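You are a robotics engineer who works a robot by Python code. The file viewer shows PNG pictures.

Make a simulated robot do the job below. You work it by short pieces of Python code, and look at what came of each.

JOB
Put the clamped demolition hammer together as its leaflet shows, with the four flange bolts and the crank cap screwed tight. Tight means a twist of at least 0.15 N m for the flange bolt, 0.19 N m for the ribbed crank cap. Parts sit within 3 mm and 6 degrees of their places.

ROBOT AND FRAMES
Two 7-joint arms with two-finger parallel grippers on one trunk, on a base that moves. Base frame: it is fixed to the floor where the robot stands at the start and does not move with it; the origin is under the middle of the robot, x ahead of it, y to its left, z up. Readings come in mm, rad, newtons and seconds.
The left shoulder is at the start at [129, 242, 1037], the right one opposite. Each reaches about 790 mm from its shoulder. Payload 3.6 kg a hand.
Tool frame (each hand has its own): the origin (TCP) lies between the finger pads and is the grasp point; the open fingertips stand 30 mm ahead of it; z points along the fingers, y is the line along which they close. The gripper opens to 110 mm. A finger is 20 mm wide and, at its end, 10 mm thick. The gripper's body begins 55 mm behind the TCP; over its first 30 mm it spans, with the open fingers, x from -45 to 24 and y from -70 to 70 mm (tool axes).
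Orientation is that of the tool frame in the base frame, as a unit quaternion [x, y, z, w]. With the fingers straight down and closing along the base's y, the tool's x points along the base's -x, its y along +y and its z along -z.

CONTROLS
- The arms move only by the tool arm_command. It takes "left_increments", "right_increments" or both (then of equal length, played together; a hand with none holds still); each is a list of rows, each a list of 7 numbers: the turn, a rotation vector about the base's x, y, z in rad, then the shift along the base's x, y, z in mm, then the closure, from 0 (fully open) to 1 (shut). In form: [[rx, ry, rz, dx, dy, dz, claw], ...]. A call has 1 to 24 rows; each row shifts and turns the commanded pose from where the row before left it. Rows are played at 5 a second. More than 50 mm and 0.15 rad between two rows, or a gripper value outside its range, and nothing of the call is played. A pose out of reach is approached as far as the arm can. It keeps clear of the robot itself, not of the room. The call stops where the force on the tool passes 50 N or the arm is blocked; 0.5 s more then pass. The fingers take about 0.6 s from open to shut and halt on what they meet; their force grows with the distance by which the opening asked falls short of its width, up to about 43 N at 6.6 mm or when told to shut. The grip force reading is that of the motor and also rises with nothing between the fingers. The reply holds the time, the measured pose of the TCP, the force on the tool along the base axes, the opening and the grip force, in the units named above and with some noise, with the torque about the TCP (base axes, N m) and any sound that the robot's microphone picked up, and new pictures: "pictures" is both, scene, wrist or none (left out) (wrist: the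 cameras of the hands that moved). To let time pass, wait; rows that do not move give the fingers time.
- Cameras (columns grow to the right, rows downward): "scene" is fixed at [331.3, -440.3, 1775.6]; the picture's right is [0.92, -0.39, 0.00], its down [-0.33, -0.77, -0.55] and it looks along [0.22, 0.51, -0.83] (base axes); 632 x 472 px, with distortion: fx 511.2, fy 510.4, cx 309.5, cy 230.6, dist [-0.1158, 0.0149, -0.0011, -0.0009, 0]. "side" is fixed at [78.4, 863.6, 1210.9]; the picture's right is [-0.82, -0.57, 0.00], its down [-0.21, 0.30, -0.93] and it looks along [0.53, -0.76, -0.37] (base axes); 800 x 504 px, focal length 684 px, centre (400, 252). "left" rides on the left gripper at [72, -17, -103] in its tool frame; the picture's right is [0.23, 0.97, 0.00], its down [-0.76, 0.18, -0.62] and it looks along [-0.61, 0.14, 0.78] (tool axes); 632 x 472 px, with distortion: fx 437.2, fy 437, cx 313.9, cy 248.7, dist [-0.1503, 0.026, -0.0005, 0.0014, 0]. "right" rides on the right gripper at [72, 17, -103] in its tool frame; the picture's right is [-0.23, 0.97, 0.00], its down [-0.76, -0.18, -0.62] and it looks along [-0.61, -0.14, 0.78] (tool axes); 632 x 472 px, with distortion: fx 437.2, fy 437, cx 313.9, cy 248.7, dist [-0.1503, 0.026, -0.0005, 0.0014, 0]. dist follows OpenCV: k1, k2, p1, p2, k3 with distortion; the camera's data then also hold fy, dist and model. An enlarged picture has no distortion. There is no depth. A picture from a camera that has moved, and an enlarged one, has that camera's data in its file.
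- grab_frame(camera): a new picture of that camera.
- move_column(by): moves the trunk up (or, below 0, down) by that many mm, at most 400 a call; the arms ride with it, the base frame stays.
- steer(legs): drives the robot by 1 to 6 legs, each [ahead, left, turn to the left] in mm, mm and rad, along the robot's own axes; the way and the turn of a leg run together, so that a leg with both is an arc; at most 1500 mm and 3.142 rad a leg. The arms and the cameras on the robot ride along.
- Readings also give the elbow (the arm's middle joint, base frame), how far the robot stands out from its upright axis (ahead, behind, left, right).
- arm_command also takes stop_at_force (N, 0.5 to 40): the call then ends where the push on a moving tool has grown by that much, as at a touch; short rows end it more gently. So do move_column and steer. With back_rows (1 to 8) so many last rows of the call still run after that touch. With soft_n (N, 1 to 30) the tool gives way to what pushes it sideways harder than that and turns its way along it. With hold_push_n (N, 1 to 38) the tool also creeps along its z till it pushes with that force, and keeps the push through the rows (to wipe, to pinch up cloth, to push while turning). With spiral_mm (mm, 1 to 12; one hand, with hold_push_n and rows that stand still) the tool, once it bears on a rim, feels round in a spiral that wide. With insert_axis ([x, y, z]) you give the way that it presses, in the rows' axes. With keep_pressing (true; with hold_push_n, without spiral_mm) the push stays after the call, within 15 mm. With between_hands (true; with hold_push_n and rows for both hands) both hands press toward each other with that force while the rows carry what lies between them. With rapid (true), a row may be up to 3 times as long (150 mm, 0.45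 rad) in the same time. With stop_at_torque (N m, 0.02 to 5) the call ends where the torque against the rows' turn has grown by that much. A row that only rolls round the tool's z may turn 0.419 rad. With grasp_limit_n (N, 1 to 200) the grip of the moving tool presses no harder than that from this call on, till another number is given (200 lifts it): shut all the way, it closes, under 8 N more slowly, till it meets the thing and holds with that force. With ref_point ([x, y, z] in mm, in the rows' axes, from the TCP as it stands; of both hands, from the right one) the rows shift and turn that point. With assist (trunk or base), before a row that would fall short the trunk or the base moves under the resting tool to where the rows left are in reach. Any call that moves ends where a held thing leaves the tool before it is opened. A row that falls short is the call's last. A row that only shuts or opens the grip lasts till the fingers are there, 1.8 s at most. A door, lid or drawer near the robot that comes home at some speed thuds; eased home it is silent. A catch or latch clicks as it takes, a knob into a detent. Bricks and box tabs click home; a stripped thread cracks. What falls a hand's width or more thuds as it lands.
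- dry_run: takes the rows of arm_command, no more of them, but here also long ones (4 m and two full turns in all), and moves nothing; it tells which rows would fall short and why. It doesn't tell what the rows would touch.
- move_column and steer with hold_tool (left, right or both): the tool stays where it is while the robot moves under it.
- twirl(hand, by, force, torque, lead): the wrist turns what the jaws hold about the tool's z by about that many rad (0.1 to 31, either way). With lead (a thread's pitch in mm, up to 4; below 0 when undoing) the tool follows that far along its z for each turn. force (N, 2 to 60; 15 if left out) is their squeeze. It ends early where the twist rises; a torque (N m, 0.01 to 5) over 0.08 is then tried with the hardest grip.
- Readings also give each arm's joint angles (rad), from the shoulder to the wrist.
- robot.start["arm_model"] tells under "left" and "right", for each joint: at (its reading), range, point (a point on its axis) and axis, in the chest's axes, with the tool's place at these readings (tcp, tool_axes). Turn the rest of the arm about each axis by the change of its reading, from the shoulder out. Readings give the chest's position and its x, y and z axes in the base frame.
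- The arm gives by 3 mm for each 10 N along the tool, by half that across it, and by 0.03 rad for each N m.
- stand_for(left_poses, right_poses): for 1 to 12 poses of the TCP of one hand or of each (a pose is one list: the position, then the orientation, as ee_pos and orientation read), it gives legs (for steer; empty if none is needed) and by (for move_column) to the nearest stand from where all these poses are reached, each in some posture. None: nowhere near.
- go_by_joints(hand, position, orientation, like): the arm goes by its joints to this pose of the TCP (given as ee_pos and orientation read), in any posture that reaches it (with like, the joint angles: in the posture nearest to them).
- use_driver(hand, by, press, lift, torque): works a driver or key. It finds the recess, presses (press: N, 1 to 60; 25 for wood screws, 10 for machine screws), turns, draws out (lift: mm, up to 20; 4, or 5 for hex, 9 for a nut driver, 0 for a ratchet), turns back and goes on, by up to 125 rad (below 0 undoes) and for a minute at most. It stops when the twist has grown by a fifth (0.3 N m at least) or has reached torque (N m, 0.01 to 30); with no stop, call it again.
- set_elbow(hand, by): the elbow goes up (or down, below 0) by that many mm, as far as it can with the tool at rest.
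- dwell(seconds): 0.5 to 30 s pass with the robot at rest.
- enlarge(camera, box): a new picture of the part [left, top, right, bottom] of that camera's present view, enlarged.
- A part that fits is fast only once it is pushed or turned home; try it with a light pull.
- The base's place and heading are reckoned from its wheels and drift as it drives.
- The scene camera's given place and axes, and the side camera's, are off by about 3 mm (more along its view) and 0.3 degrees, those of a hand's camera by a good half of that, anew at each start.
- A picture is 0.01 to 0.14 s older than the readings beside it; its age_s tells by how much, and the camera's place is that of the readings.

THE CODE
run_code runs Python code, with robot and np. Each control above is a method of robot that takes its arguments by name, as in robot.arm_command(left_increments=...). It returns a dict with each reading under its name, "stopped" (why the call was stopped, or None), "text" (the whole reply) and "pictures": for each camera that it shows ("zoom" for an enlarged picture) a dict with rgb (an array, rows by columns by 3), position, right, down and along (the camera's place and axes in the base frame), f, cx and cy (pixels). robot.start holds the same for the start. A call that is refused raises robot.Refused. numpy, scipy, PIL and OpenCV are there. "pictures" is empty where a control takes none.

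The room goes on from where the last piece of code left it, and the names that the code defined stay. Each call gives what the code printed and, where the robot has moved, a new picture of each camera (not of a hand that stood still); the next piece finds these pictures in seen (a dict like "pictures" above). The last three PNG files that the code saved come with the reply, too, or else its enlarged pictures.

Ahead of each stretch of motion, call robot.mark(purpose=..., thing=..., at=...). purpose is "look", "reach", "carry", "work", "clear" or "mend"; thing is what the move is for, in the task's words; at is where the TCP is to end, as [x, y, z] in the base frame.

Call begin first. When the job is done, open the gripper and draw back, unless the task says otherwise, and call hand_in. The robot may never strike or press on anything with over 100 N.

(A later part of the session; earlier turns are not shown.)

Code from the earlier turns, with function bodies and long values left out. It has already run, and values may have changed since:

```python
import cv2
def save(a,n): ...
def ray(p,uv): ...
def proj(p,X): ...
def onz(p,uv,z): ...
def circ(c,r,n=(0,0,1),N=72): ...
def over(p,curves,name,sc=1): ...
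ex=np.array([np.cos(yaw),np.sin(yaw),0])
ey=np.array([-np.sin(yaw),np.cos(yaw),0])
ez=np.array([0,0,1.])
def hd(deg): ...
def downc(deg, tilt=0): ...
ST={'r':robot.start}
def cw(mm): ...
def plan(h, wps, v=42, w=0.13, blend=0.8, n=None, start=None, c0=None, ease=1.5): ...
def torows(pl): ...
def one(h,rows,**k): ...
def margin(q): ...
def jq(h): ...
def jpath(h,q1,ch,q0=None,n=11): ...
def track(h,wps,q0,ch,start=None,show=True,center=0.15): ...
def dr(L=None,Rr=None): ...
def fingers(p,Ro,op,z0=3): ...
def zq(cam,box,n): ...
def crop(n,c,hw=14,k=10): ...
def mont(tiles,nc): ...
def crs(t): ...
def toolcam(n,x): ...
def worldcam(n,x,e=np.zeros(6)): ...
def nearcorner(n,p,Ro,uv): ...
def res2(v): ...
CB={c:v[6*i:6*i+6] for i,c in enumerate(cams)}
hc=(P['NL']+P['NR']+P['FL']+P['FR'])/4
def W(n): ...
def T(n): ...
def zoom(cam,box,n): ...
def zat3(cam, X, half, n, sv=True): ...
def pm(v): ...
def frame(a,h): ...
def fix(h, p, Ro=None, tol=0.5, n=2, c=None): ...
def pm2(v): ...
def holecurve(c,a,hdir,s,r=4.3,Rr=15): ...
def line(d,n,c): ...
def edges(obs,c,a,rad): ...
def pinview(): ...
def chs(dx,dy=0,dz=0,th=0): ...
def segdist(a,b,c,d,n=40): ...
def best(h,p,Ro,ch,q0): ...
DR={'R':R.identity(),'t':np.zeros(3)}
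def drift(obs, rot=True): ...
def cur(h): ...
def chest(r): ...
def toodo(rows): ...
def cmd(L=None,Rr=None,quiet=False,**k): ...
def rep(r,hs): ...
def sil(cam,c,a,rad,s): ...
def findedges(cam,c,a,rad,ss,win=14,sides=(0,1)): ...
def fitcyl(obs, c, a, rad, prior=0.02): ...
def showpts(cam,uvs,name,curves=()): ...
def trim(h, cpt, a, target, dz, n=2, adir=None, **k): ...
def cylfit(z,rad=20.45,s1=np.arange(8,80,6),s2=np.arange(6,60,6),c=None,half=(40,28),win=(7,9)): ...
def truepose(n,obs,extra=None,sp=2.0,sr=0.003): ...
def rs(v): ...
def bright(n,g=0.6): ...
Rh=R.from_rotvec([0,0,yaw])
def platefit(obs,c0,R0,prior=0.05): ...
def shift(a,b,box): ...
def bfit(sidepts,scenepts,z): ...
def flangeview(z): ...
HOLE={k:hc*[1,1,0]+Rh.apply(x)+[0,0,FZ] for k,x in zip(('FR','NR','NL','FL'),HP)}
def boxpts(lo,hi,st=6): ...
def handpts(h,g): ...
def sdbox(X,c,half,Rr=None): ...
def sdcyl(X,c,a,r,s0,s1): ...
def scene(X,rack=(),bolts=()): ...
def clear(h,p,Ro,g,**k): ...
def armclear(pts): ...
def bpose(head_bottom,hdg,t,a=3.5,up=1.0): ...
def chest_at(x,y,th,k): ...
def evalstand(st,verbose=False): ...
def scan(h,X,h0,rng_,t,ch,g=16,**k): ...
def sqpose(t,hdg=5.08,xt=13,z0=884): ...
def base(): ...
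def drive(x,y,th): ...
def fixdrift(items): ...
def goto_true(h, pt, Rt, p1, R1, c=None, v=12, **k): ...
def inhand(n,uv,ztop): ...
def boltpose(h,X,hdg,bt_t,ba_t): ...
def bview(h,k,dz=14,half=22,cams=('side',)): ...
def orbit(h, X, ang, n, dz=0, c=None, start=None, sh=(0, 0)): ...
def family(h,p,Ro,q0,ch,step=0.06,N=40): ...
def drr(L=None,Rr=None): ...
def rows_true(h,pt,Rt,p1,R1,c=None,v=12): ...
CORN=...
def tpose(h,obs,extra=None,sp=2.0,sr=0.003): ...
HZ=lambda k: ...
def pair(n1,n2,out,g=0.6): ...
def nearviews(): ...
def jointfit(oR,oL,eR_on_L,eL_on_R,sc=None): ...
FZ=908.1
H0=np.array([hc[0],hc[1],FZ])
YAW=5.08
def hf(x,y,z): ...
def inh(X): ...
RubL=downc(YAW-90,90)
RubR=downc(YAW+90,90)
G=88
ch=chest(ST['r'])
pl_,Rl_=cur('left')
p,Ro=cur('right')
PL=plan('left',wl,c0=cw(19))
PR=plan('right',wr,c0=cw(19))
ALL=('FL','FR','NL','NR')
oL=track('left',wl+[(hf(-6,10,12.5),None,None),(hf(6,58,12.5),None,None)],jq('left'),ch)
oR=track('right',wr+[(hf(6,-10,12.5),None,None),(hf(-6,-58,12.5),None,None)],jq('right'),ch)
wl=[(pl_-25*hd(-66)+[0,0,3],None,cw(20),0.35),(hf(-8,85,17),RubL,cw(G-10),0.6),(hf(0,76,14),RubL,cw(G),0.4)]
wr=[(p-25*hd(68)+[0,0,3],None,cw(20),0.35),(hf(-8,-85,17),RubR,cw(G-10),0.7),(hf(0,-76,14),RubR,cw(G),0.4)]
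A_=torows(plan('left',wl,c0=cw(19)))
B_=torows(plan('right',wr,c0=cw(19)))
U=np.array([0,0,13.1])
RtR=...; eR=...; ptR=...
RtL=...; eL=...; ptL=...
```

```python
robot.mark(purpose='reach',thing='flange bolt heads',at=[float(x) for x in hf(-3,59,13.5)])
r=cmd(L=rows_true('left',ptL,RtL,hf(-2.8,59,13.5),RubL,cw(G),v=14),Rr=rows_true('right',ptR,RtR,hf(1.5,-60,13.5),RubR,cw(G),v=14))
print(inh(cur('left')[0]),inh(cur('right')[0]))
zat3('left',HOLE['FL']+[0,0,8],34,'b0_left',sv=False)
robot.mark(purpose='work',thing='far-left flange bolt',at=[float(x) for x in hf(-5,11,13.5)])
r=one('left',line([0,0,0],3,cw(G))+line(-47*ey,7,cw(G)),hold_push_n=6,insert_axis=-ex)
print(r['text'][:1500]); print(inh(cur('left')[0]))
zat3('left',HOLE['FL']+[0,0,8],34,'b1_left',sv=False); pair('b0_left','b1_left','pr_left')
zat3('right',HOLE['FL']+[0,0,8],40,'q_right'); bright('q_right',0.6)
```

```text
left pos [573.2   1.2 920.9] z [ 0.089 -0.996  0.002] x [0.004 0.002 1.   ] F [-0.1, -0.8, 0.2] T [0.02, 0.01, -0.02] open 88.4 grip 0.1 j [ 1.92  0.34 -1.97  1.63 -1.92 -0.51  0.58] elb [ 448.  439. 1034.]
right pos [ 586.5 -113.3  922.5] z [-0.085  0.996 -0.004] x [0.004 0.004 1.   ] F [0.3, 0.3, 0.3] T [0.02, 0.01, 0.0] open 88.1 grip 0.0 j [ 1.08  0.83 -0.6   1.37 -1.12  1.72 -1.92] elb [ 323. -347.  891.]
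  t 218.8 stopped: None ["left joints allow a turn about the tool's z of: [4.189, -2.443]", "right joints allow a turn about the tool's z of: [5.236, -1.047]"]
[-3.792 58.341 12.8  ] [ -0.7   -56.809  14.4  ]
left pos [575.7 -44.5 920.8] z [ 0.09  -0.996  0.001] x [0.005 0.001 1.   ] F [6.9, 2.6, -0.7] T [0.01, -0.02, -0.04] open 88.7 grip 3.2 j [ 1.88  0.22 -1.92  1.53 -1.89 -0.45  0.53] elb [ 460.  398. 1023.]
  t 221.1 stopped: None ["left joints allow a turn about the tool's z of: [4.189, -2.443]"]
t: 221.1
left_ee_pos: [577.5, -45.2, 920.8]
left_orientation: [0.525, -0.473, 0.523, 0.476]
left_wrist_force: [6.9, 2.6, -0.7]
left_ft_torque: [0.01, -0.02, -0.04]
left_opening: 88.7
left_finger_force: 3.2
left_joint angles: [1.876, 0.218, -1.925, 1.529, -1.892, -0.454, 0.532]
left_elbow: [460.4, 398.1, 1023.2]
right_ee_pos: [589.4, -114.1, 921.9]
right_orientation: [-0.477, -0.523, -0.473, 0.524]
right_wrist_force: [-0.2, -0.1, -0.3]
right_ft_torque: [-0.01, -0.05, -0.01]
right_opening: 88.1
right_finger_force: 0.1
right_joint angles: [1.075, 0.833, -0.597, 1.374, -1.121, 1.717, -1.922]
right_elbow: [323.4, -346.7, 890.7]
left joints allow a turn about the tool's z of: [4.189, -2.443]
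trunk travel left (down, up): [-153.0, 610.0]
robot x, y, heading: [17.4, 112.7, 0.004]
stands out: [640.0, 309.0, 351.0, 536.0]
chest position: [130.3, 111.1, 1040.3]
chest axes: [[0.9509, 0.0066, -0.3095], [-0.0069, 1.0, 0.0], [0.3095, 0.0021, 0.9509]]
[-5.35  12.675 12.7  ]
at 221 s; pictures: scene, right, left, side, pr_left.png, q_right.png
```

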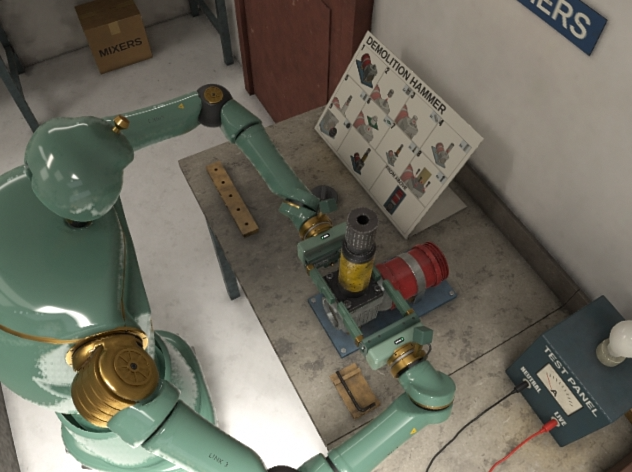

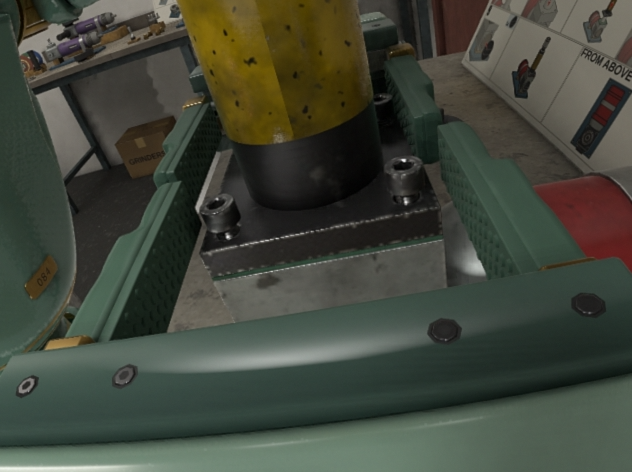

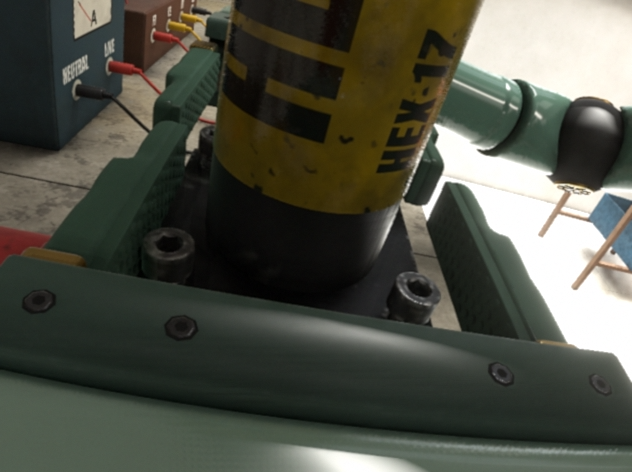

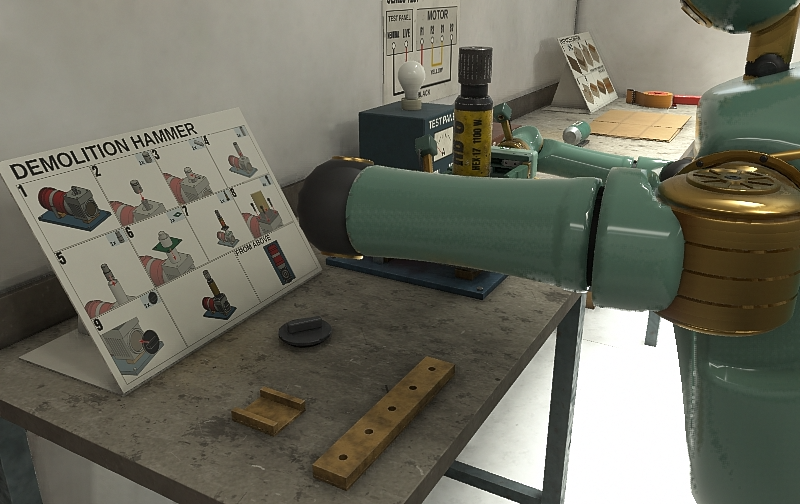

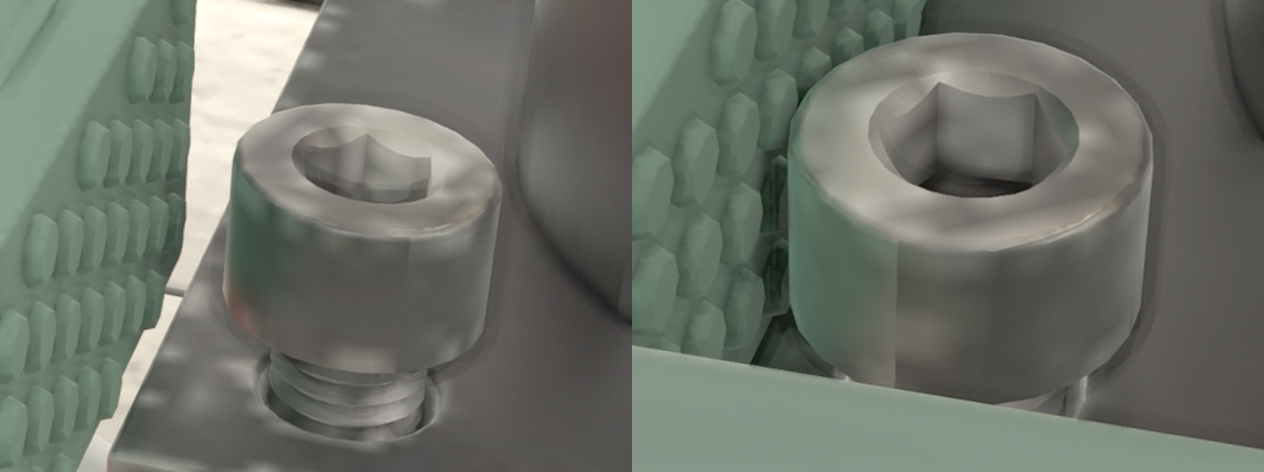

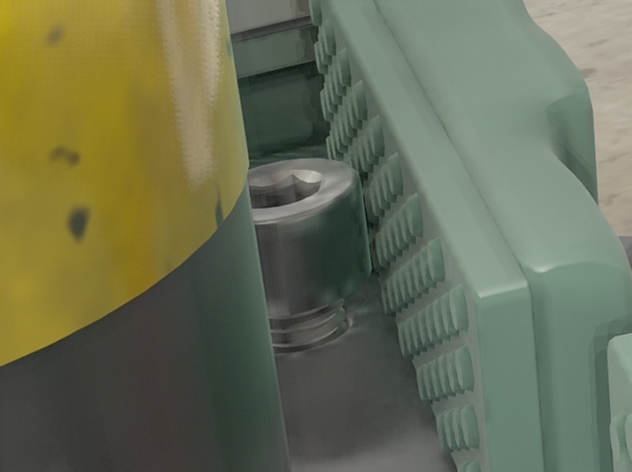

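```python
zat3('right',hf(0,-25,8),135,'q3_right'); bright('q3_right',0.6)
zat3('left',hf(0,20,8),150,'q3_left'); bright('q3_left',0.6)
def hz(cam,uv,k):
    o,d=ray(cam,uv); xy=HOLE[k][:2]; t=((xy-o[:2])@d[:2])/(d[:2]@d[:2]); X=o+t*d; return round(X[2]-FZ,2),round(float(np.linalg.norm(X[:2]-xy)),2)
print(hz(W('q_right'),(285,188),'FL'),hz(W('q_right'),(290,322),'FL'))
```

```text
(np.float64(13.43), 1.45) (np.float64(2.09), 2.62)
at 221 s; pictures: q3_right.png, q3_left.png
```

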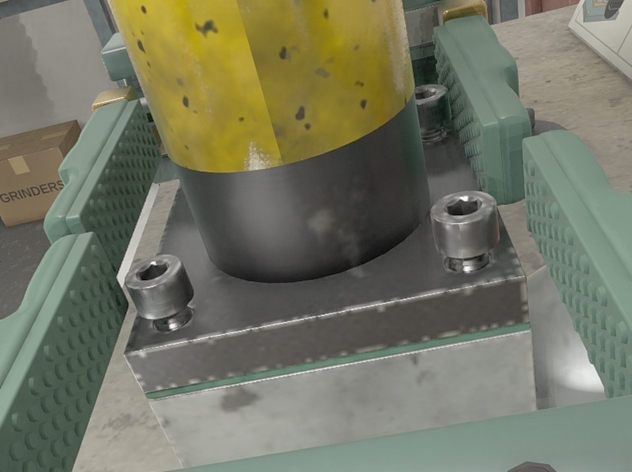

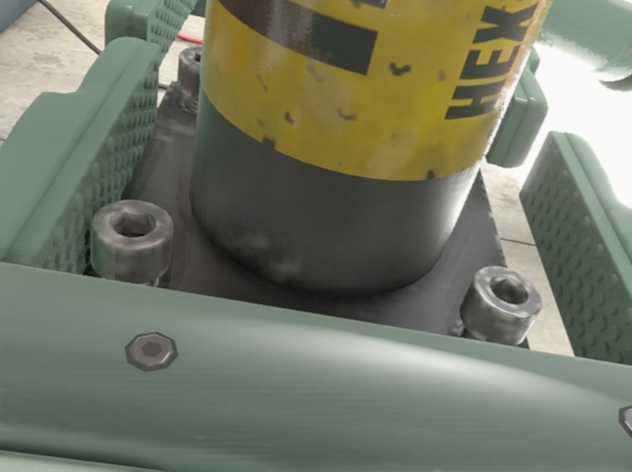

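```python
ptR,RtR,eR=tpose('right',[('q3_right',(154,271),HOLE['NR']+U),('q3_right',(463,207),HOLE['FR']+U),('q3_right',(123,353),CORN['NR']),('q3_right',(526,276),CORN['FR'])])
cam=worldcam('q_right',CB['right'],eR); print(hz(cam,(285,188),'FL'),inh(ptR))
cam['rgb']=np.clip(255*(cam['rgb']/255.)**0.6,0,255).astype(np.uint8)
over(cam,[circ(HOLE['FL']+U,6.5),circ(HOLE['FL'],4.5),circ(HOLE['FL']+U-[0,0,8],6.5)],'o_right',sc=2)
```

```text
pose error [ 2.096 -2.304 -0.215] [ 0.001 -0.003  0.001] res [-1.2 -1.2 -1.7 -1.3  1.8  1.2  1.2  1.4]
(np.float64(12.49), 0.55) [  1.662 -59.538  13.585]
at 221 s; pictures: o_right.png
```

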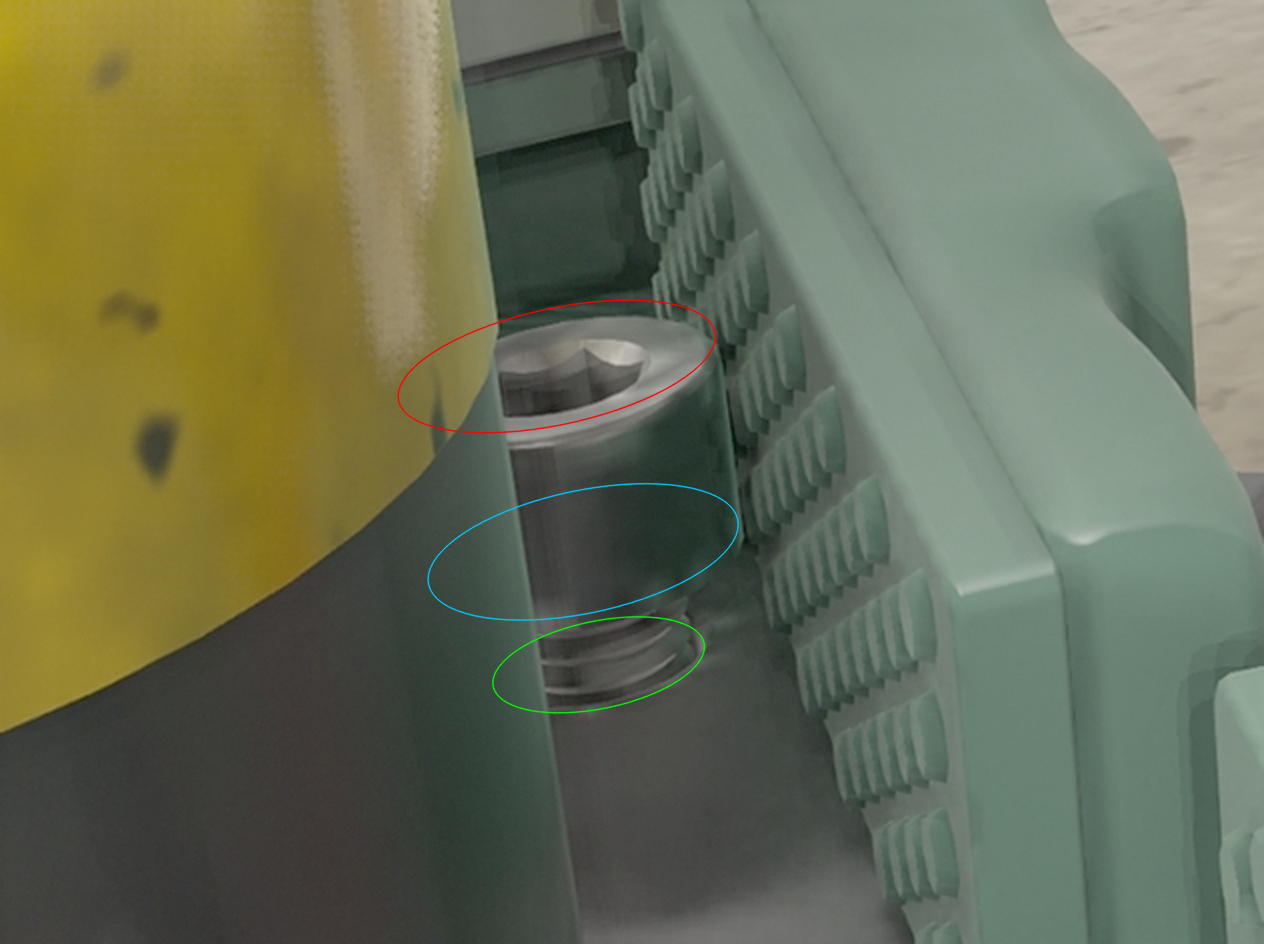

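```python
ims=[]
for k,n in(('FR','q1_right'),('NR','q2_right')):
    zat3('right',HOLE[k]+[0,0,6],36,n,sv=False); cam=worldcam(n,CB['right'],eR); cam['rgb']=np.clip(255*(cam['rgb']/255.)**0.6,0,255).astype(np.uint8)
    over(cam,[circ(HOLE[k]+U,6.5),circ(HOLE[k],4.5),circ(HOLE[k]+U-[0,0,8],6.5)],'o'+k+'_right',sc=1.5)
```

```text
at 221 s; pictures: oFR_right.png, oNR_right.png
```

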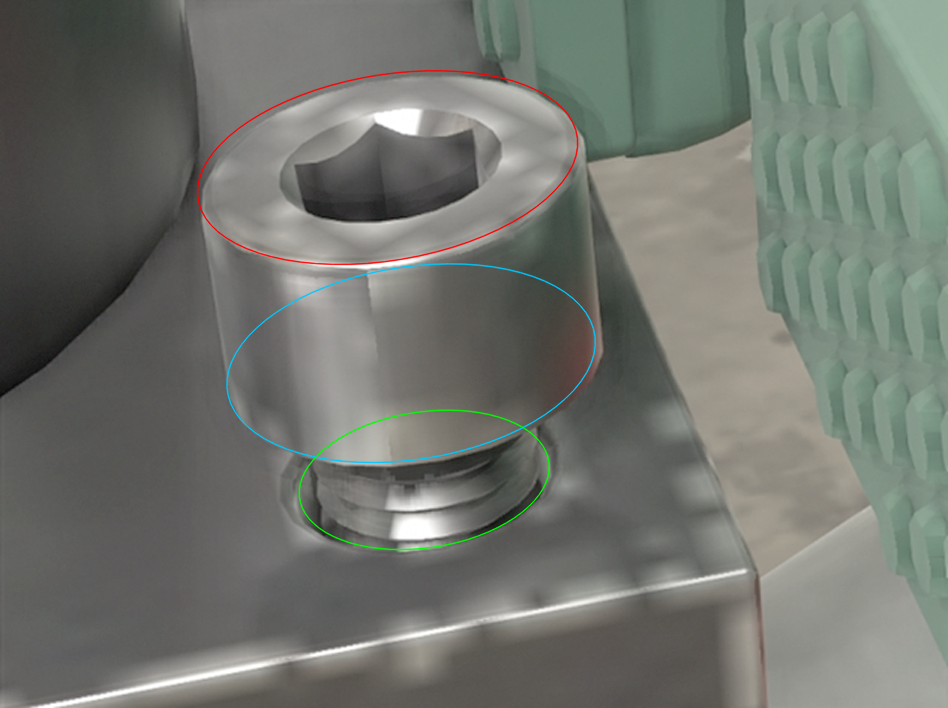

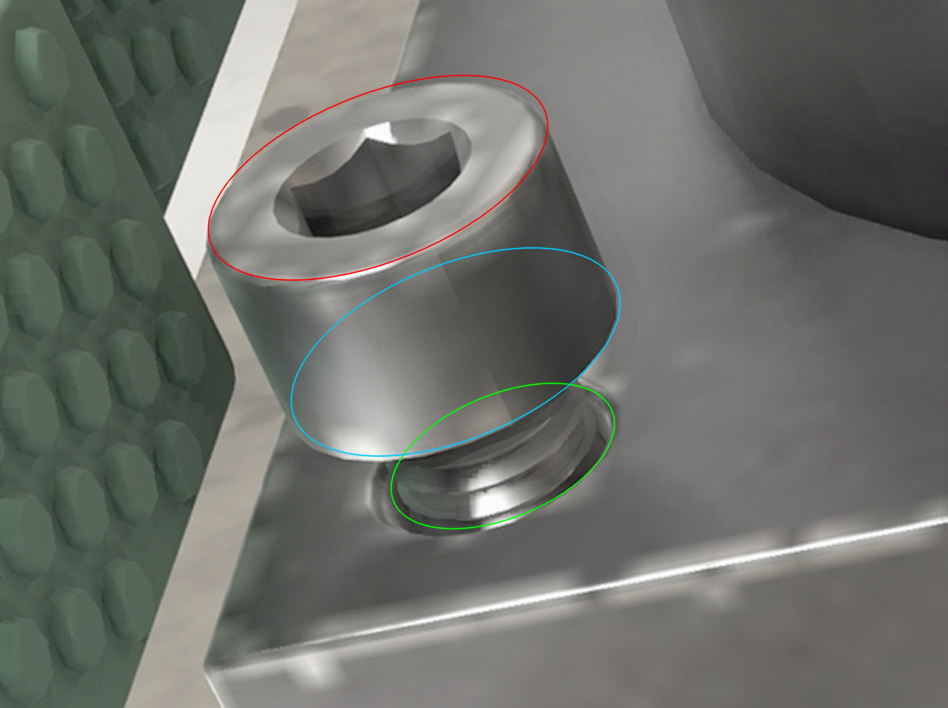

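```python
G=86
def shiftto(sl,sr,yl=None,yr=None,zl=None,zr=None,n=2):
    a=inh(cur('left')[0]); b=inh(cur('right')[0])
    dl=np.array([sl-a[0],0 if yl is None else yl-a[1],0 if zl is None else zl-a[2]]); d_=np.array([sr-b[0],0 if yr is None else yr-b[1],0 if zr is None else zr-b[2]])
    return cmd(L=line(Rh.apply(dl),n,cw(G)),Rr=line(Rh.apply(d_),n,cw(G)),quiet=True)
def show():
    r=ST['r']
    for h in('left','right'): print('  ',h,inh(cur(h)[0]).round(1),'F',Rh.inv().apply(DR['R'].apply(r[h+'_wrist_force'])).round(1),'open',r[h+'_opening'],jq(h).round(2))
    print('   t',r['t'],r['stopped'],[l for l in r['text'].split('\n') if 'sound' in l or 'heard' in l or 'micro' in l])
robot.mark(purpose='work',thing='near flange bolts',at=[float(x) for x in hf(4,59,13.5)])
shiftto(1.5,0.5); show()
r=cmd(L=line([0,0,0],3,cw(G))+line(46*ey,8,cw(G)),Rr=line([0,0,0],3,cw(G))+line(46*ey,8,cw(G)),hold_push_n=8,insert_axis=ex,quiet=True); show()
def heads(h,ks=None,half=36):
    ks=ks or (('FL','NL') if h=='left' else ('NR','FR'))
    for i,k in enumerate(ks): zat3(h,HOLE[k]+[0,0,5],half,'h%d_%s'%(i,h),sv=False)
    pair('h0_'+h,'h1_'+h,'pr_'+h)
heads('left'); heads('right',half=44)
```

```text
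left [-3.4 11.  13.3] F [0.  1.2 0.3] open 86.5 [ 1.89  0.2  -1.95  1.5  -1.91 -0.49  0.59]
   right [  0.3 -57.3  14.1] F [-0.2  0.8 -0.4] open 85.8 [ 1.08  0.83 -0.6   1.37 -1.12  1.72 -1.92]
   t 222.0 None []
   left [ 2.5 54.7 14.5] F [-6.5 -2.9  0.1] open 87.0 [ 1.93  0.32 -2.    1.58 -1.94 -0.56  0.65]
   right [  3.  -11.6  15. ] F [-7.1  1.2 -0.2] open 86.8 [ 1.06  0.76 -0.6   1.45 -1.13  1.58 -1.81]
   t 224.7 None []
at 225 s; pictures: scene, right, left, side, pr_left.png, pr_right.png
```

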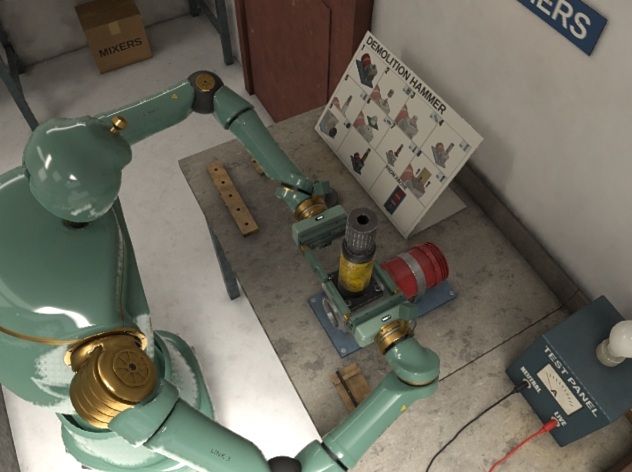

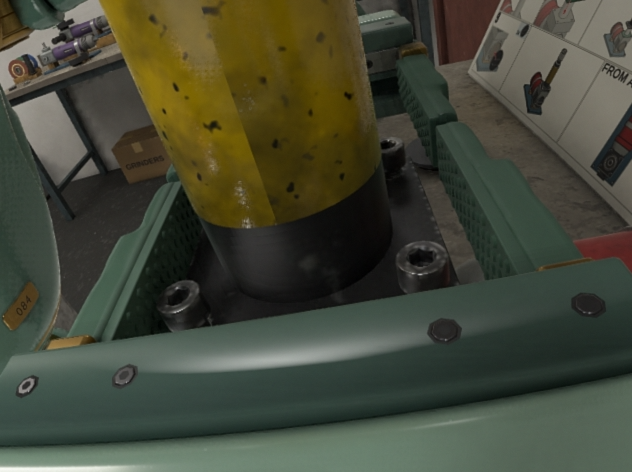

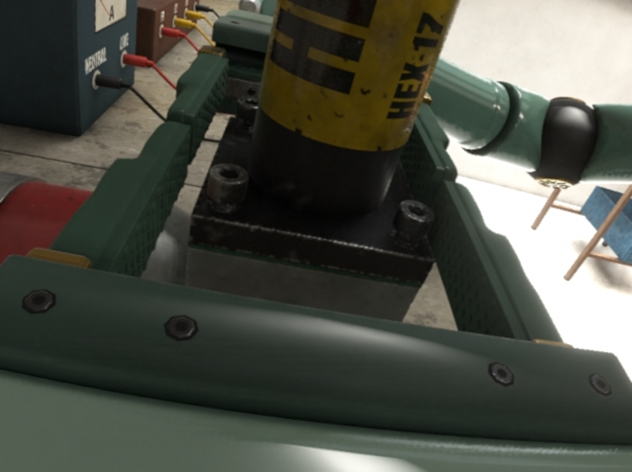

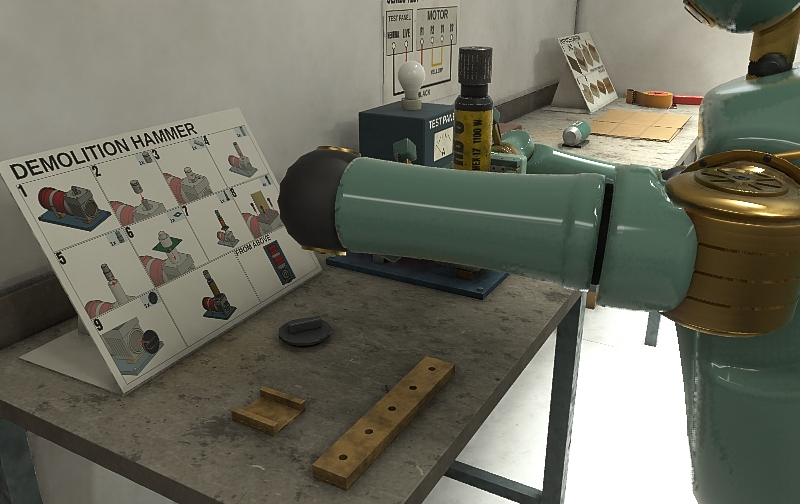

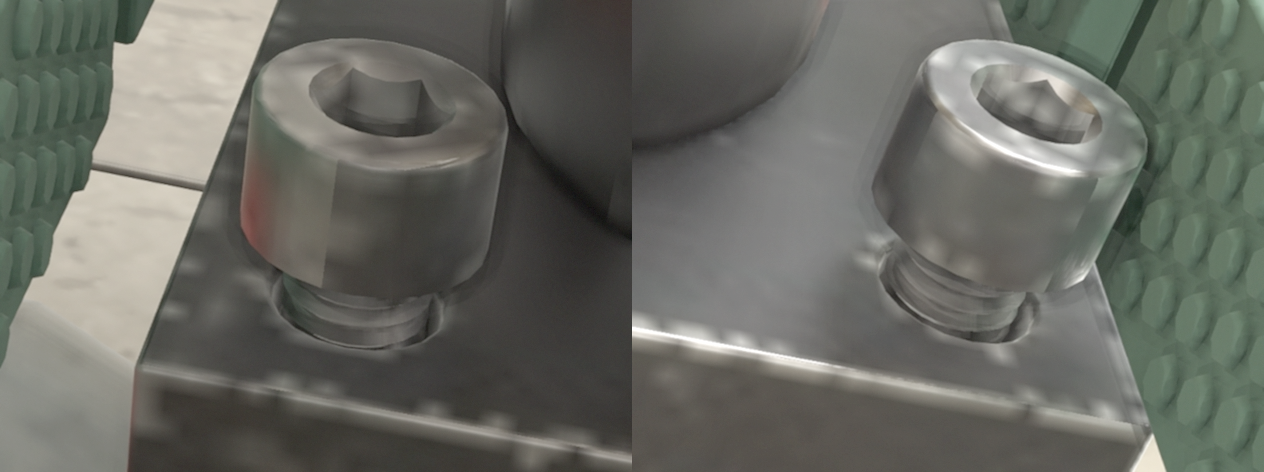

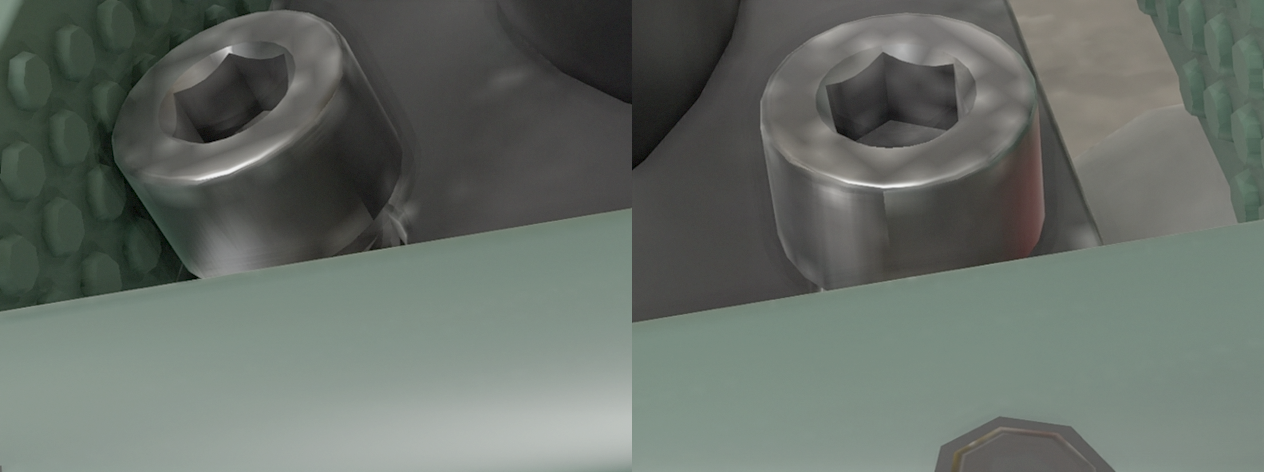

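```python
def heights(h,obs,tops):
    pt,Rt,e=tpose(h,obs); print('true',inh(pt).round(1))
    for n,uv,k in tops: print(k,hz(worldcam(n,CB[h],e),uv,k))
    return pt,Rt,e
pt,Rt,e=heights('left',[('h0_left',(135,366),CORN['FL']),('h0_left',(358,309),HOLE['FL']),('h1_left',(518,432),CORN['NL'])],[('h0_left',(381,99),'FL'),('h1_left',(405,103),'NL')])
ims=[]
for k,n in(('FL','h0_left'),('NL','h1_left')):
    cam=worldcam(n,CB['left'],e); cam['rgb']=np.clip(255*(cam['rgb']/255.)**0.6,0,255).astype(np.uint8)
    over(cam,[circ(HOLE[k]+[0,0,13],6.5),circ(HOLE[k],4.5),circ(HOLE[k]+[0,0,5],6.5),np.array([CORN['FR'],CORN['FL'],CORN['NL'],CORN['NR']])],'o'+k+'_left',sc=1.5)
```

```text
pose error [ 1.937  1.285 -0.748] [-0.001 -0.     0.   ] res [-0.1  1.9  0.2 -2.3 -0.2  0.3]
true [ 4.5 55.8 13.8]
FL (np.float64(12.81), 0.27)
NL (np.float64(13.31), 0.01)
at 225 s; pictures: oFL_left.png, oNL_left.png
```

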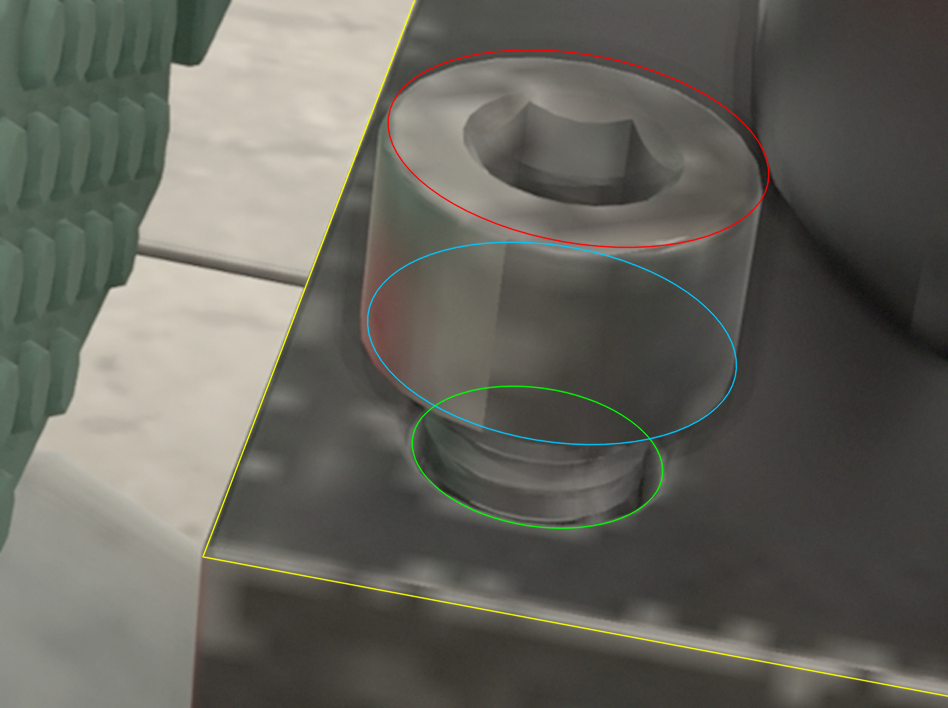

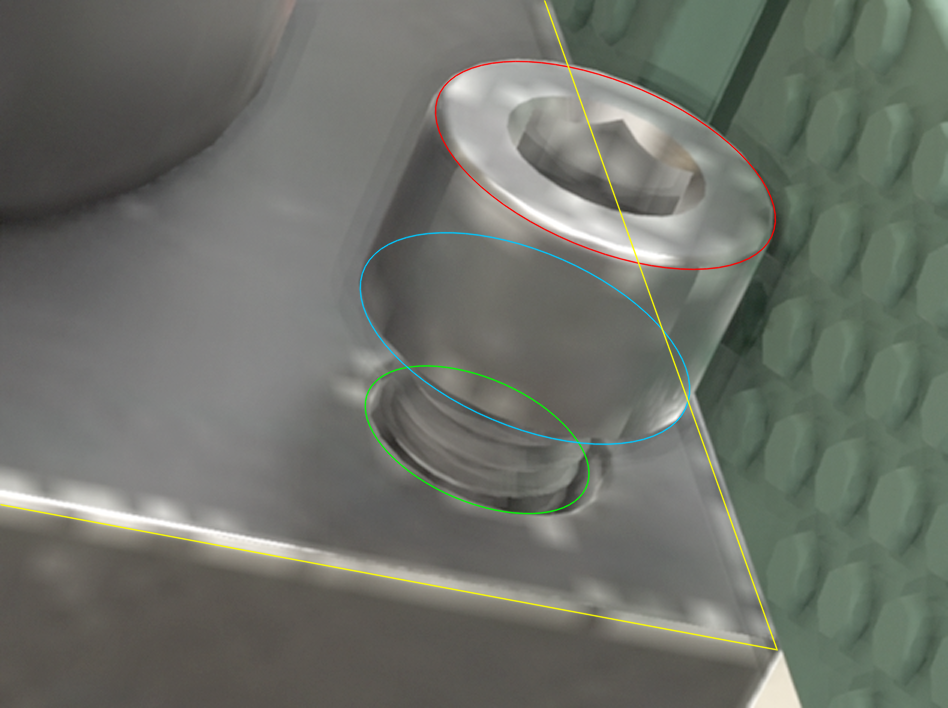

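```python
def topview(n,uv,k,z=13.0,S=300):
    cam=W(n); c=onz(cam,uv,FZ+z); g=np.linspace(-7.5,7.5,S); xx,yy=np.meshgrid(g,-g)
    X=c+xx[...,None]*ex+yy[...,None]*ey; m=proj(cam,X.reshape(-1,3)).reshape(S,S,2).astype(np.float32)
    im=cv2.remap(cam['rgb'],m[...,0],m[...,1],cv2.INTER_CUBIC).astype(float)
    rr=np.hypot(xx,yy); ring=im[(rr>4)&(rr<6)]; lo,hi=np.percentile(ring,1),np.percentile(ring,99)
    return np.clip((im-lo)/(hi-lo)*170+60,0,255).astype(np.uint8)
a=[topview('b0_left',(365,166),'FL'),topview('b1_left',(341,134),'FL'),topview('h0_left',(381,99),'FL'),topview('q_right',(285,188),'FL')]
b=[topview('q3_left',(508,292),'NL'),topview('h1_left',(405,103),'NL'),topview('q2_right',(249,118),'NR'),topview('h0_right',(226,92),'NR')]
c=[topview('q1_right',(260,110),'FR'),topview('h1_right',(264,95),'FR')]; c+=[c[0]*0]*2
save(np.vstack([np.hstack(a),np.hstack(b),np.hstack(c)]),'tops.png')
```

```text
at 225 s; pictures: tops.png
```

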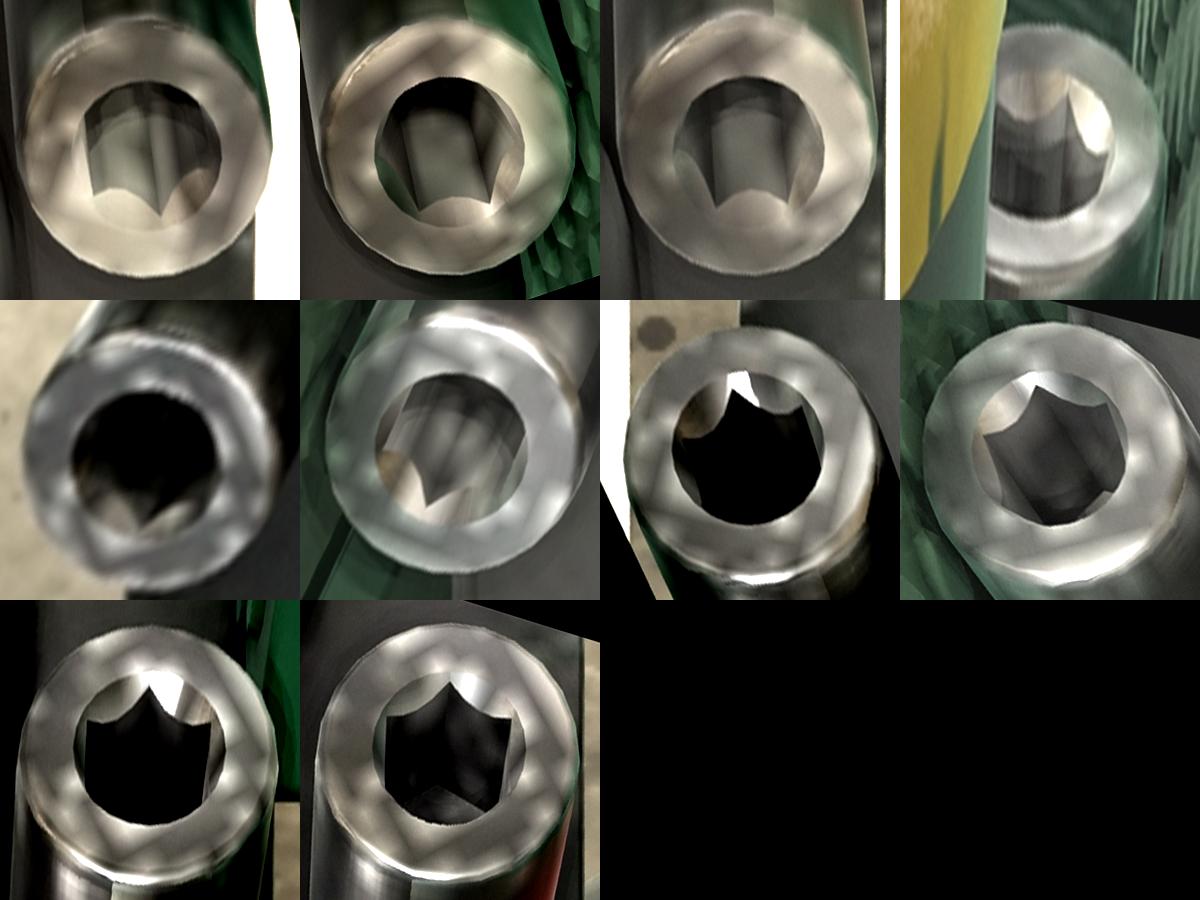

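```python
robot.mark(purpose='work',thing='far flange bolts',at=[float(x) for x in hf(-4,11,13)])
r=cmd(L=line(Rh.apply([-7.5,1.5,1.2]),2,cw(G)),Rr=line(Rh.apply([-8.5,0,0.7]),2,cw(G)),quiet=True); show()
def snap(tag):
    zat3('left',HOLE['FL']+[0,0,8],40,tag+'_left',sv=False); zat3('right',HOLE['FR']+[0,0,11],44,tag+'_right',sv=False)
snap('s0')
st=line([0,0,0],3,cw(G))+line(-11*ey-0.9*ez,3,cw(G))
r=cmd(L=st,Rr=st,hold_push_n=8,insert_axis=-ex,quiet=True); show()
snap('s1')
pair('s0_left','s1_left','pr_left'); pair('s0_right','s1_right','pr_right')
```

```text
left [-0.9 59.6 14.6] F [ 0.5  0.7 -0.3] open 86.3 [ 1.92  0.34 -1.98  1.61 -1.93 -0.53  0.61]
   right [ -3.6 -11.   15.4] F [-0.4  0.5  0.3] open 85.7 [ 1.04  0.78 -0.59  1.49 -1.12  1.56 -1.8 ]
   t 225.8 None []
   left [-6.4 49.  13.1] F [7.1 1.7 0.5] open 87.1 [ 1.9   0.32 -1.95  1.62 -1.91 -0.48  0.54]
   right [ -7.3 -21.7  14.7] F [6.8 1.8 0.1] open 86.3 [ 1.04  0.8  -0.59  1.48 -1.11  1.6  -1.83]
   t 227.5 None []
at 228 s; pictures: scene, right, left, side, pr_left.png, pr_right.png
```

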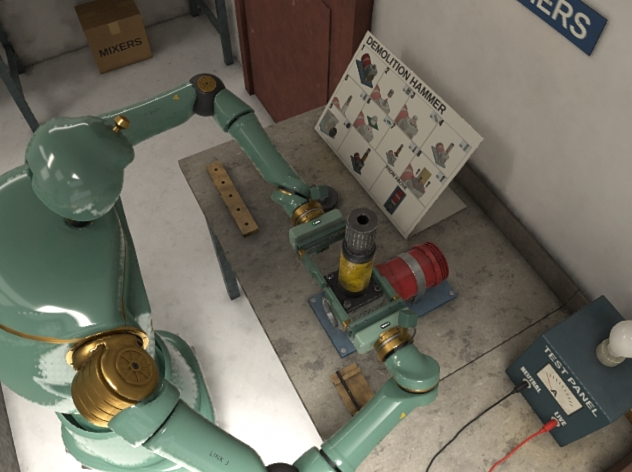

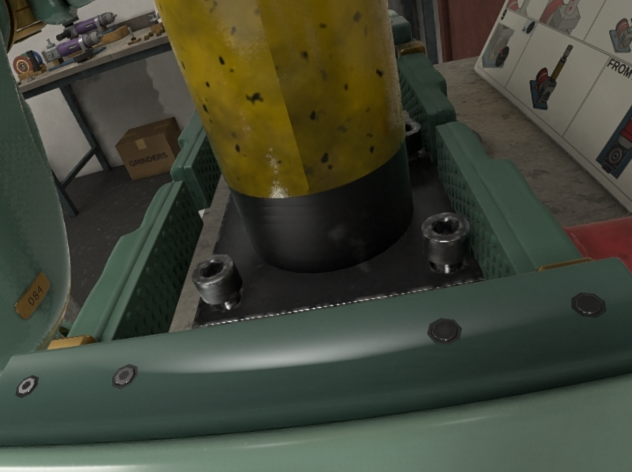

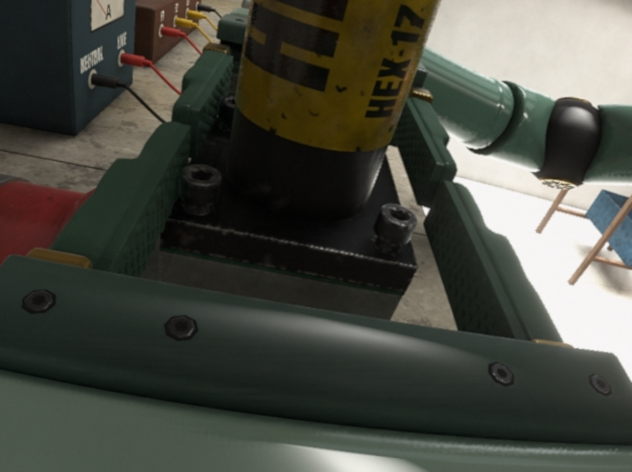

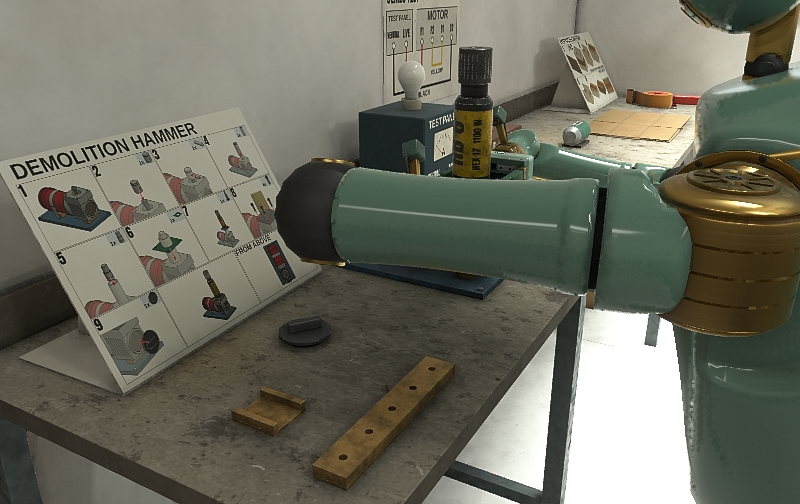

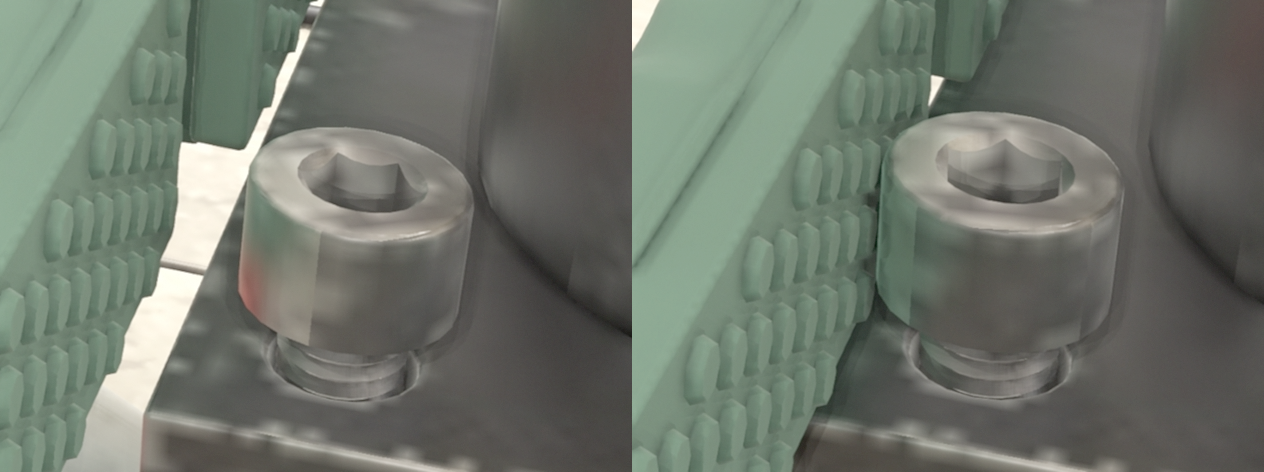

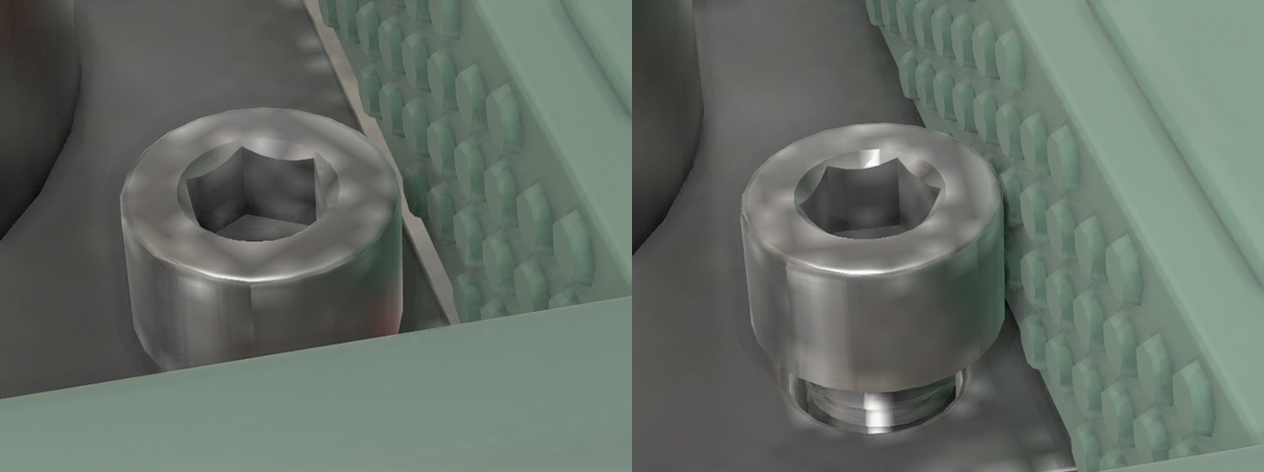

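```python
from scipy.ndimage import gaussian_filter1d
def ring(n,uv,z=13.0):
    cam=W(n); c=onz(cam,uv,FZ+z); th=np.radians(np.arange(360)); rr=np.linspace(4.1,5.7,9)
    X=c+rr[:,None,None]*(np.cos(th)[None,:,None]*ex+np.sin(th)[None,:,None]*ey); m=proj(cam,X.reshape(-1,3)).reshape(9,360,2).astype(np.float32)
    im=np.log(cv2.remap(cam['rgb'].astype(np.float32)[...,0],m[...,0],m[...,1],cv2.INTER_LINEAR)+3)
    im=gaussian_filter1d(im,2,axis=1,mode='wrap')-gaussian_filter1d(im,20,axis=1,mode='wrap'); return im/np.linalg.norm(im)
def turn(a,b):
    A1=ring(*a);B1=ring(*b); c=np.array([(np.roll(A1,-s,1)*B1).sum() for s in range(360)])
    pk=[i for i in range(360) if c[i]>=c[i-1] and c[i]>=c[(i+1)%360]]; pk.sort(key=lambda i:-c[i]); return [(i,round(float(c[i]),2)) for i in pk[:3]]
print('FL1',turn(('b0_left',(365,166)),('b1_left',(341,134))),turn(('b0_left',(365,166)),('h0_left',(381,99))))
print('NL1',turn(('q3_left',(508,292)),('h1_left',(405,103))))
print('NR1',turn(('q2_right',(249,118)),('h0_right',(226,92))))
print('FR0',turn(('q1_right',(260,110)),('h1_right',(264,95))))
print('FL2',turn(('s0_left',(362,181)),('s1_left',(373,171))))
print('FR2',turn(('s0_right',(259,190)),('s1_right',(237,194))))
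```

```text
FL1 [(217, 0.8), (156, 0.29), (277, 0.28)] [(220, 0.81), (280, 0.29), (158, 0.27)]
NL1 [(135, 0.46), (8, 0.19), (317, 0.09)]
NR1 [(61, 0.92), (240, 0.22), (295, 0.19)]
FR0 [(0, 0.99), (54, 0.24), (181, 0.21)]
FL2 [(22, 0.9), (86, 0.3), (321, 0.29)]
FR2 [(35, 0.97), (341, 0.26), (90, 0.25)]
at 228 s; pictures: none, as the robot has not moved
```

```python
st=line(-37*ey-1.0*ez-0.8*ex,2,cw(G))
r=cmd(L=st,Rr=st,quiet=True); show()
snap('s2'); pair('s2_left','s2_right','pr_left')
```

```text
left [-6.4 12.7 11. ] F [7.3 0.4 0.4] open 87.1 [ 1.88  0.21 -1.93  1.52 -1.9  -0.46  0.55]
   right [ -5.5 -58.2  11.4] F [ 9.2  2.1 -0.1] open 86.8 [ 1.04  0.85 -0.58  1.4  -1.11  1.7  -1.92]
   t 228.8 None []
at 229 s; pictures: scene, right, left, side, pr_left.png
```

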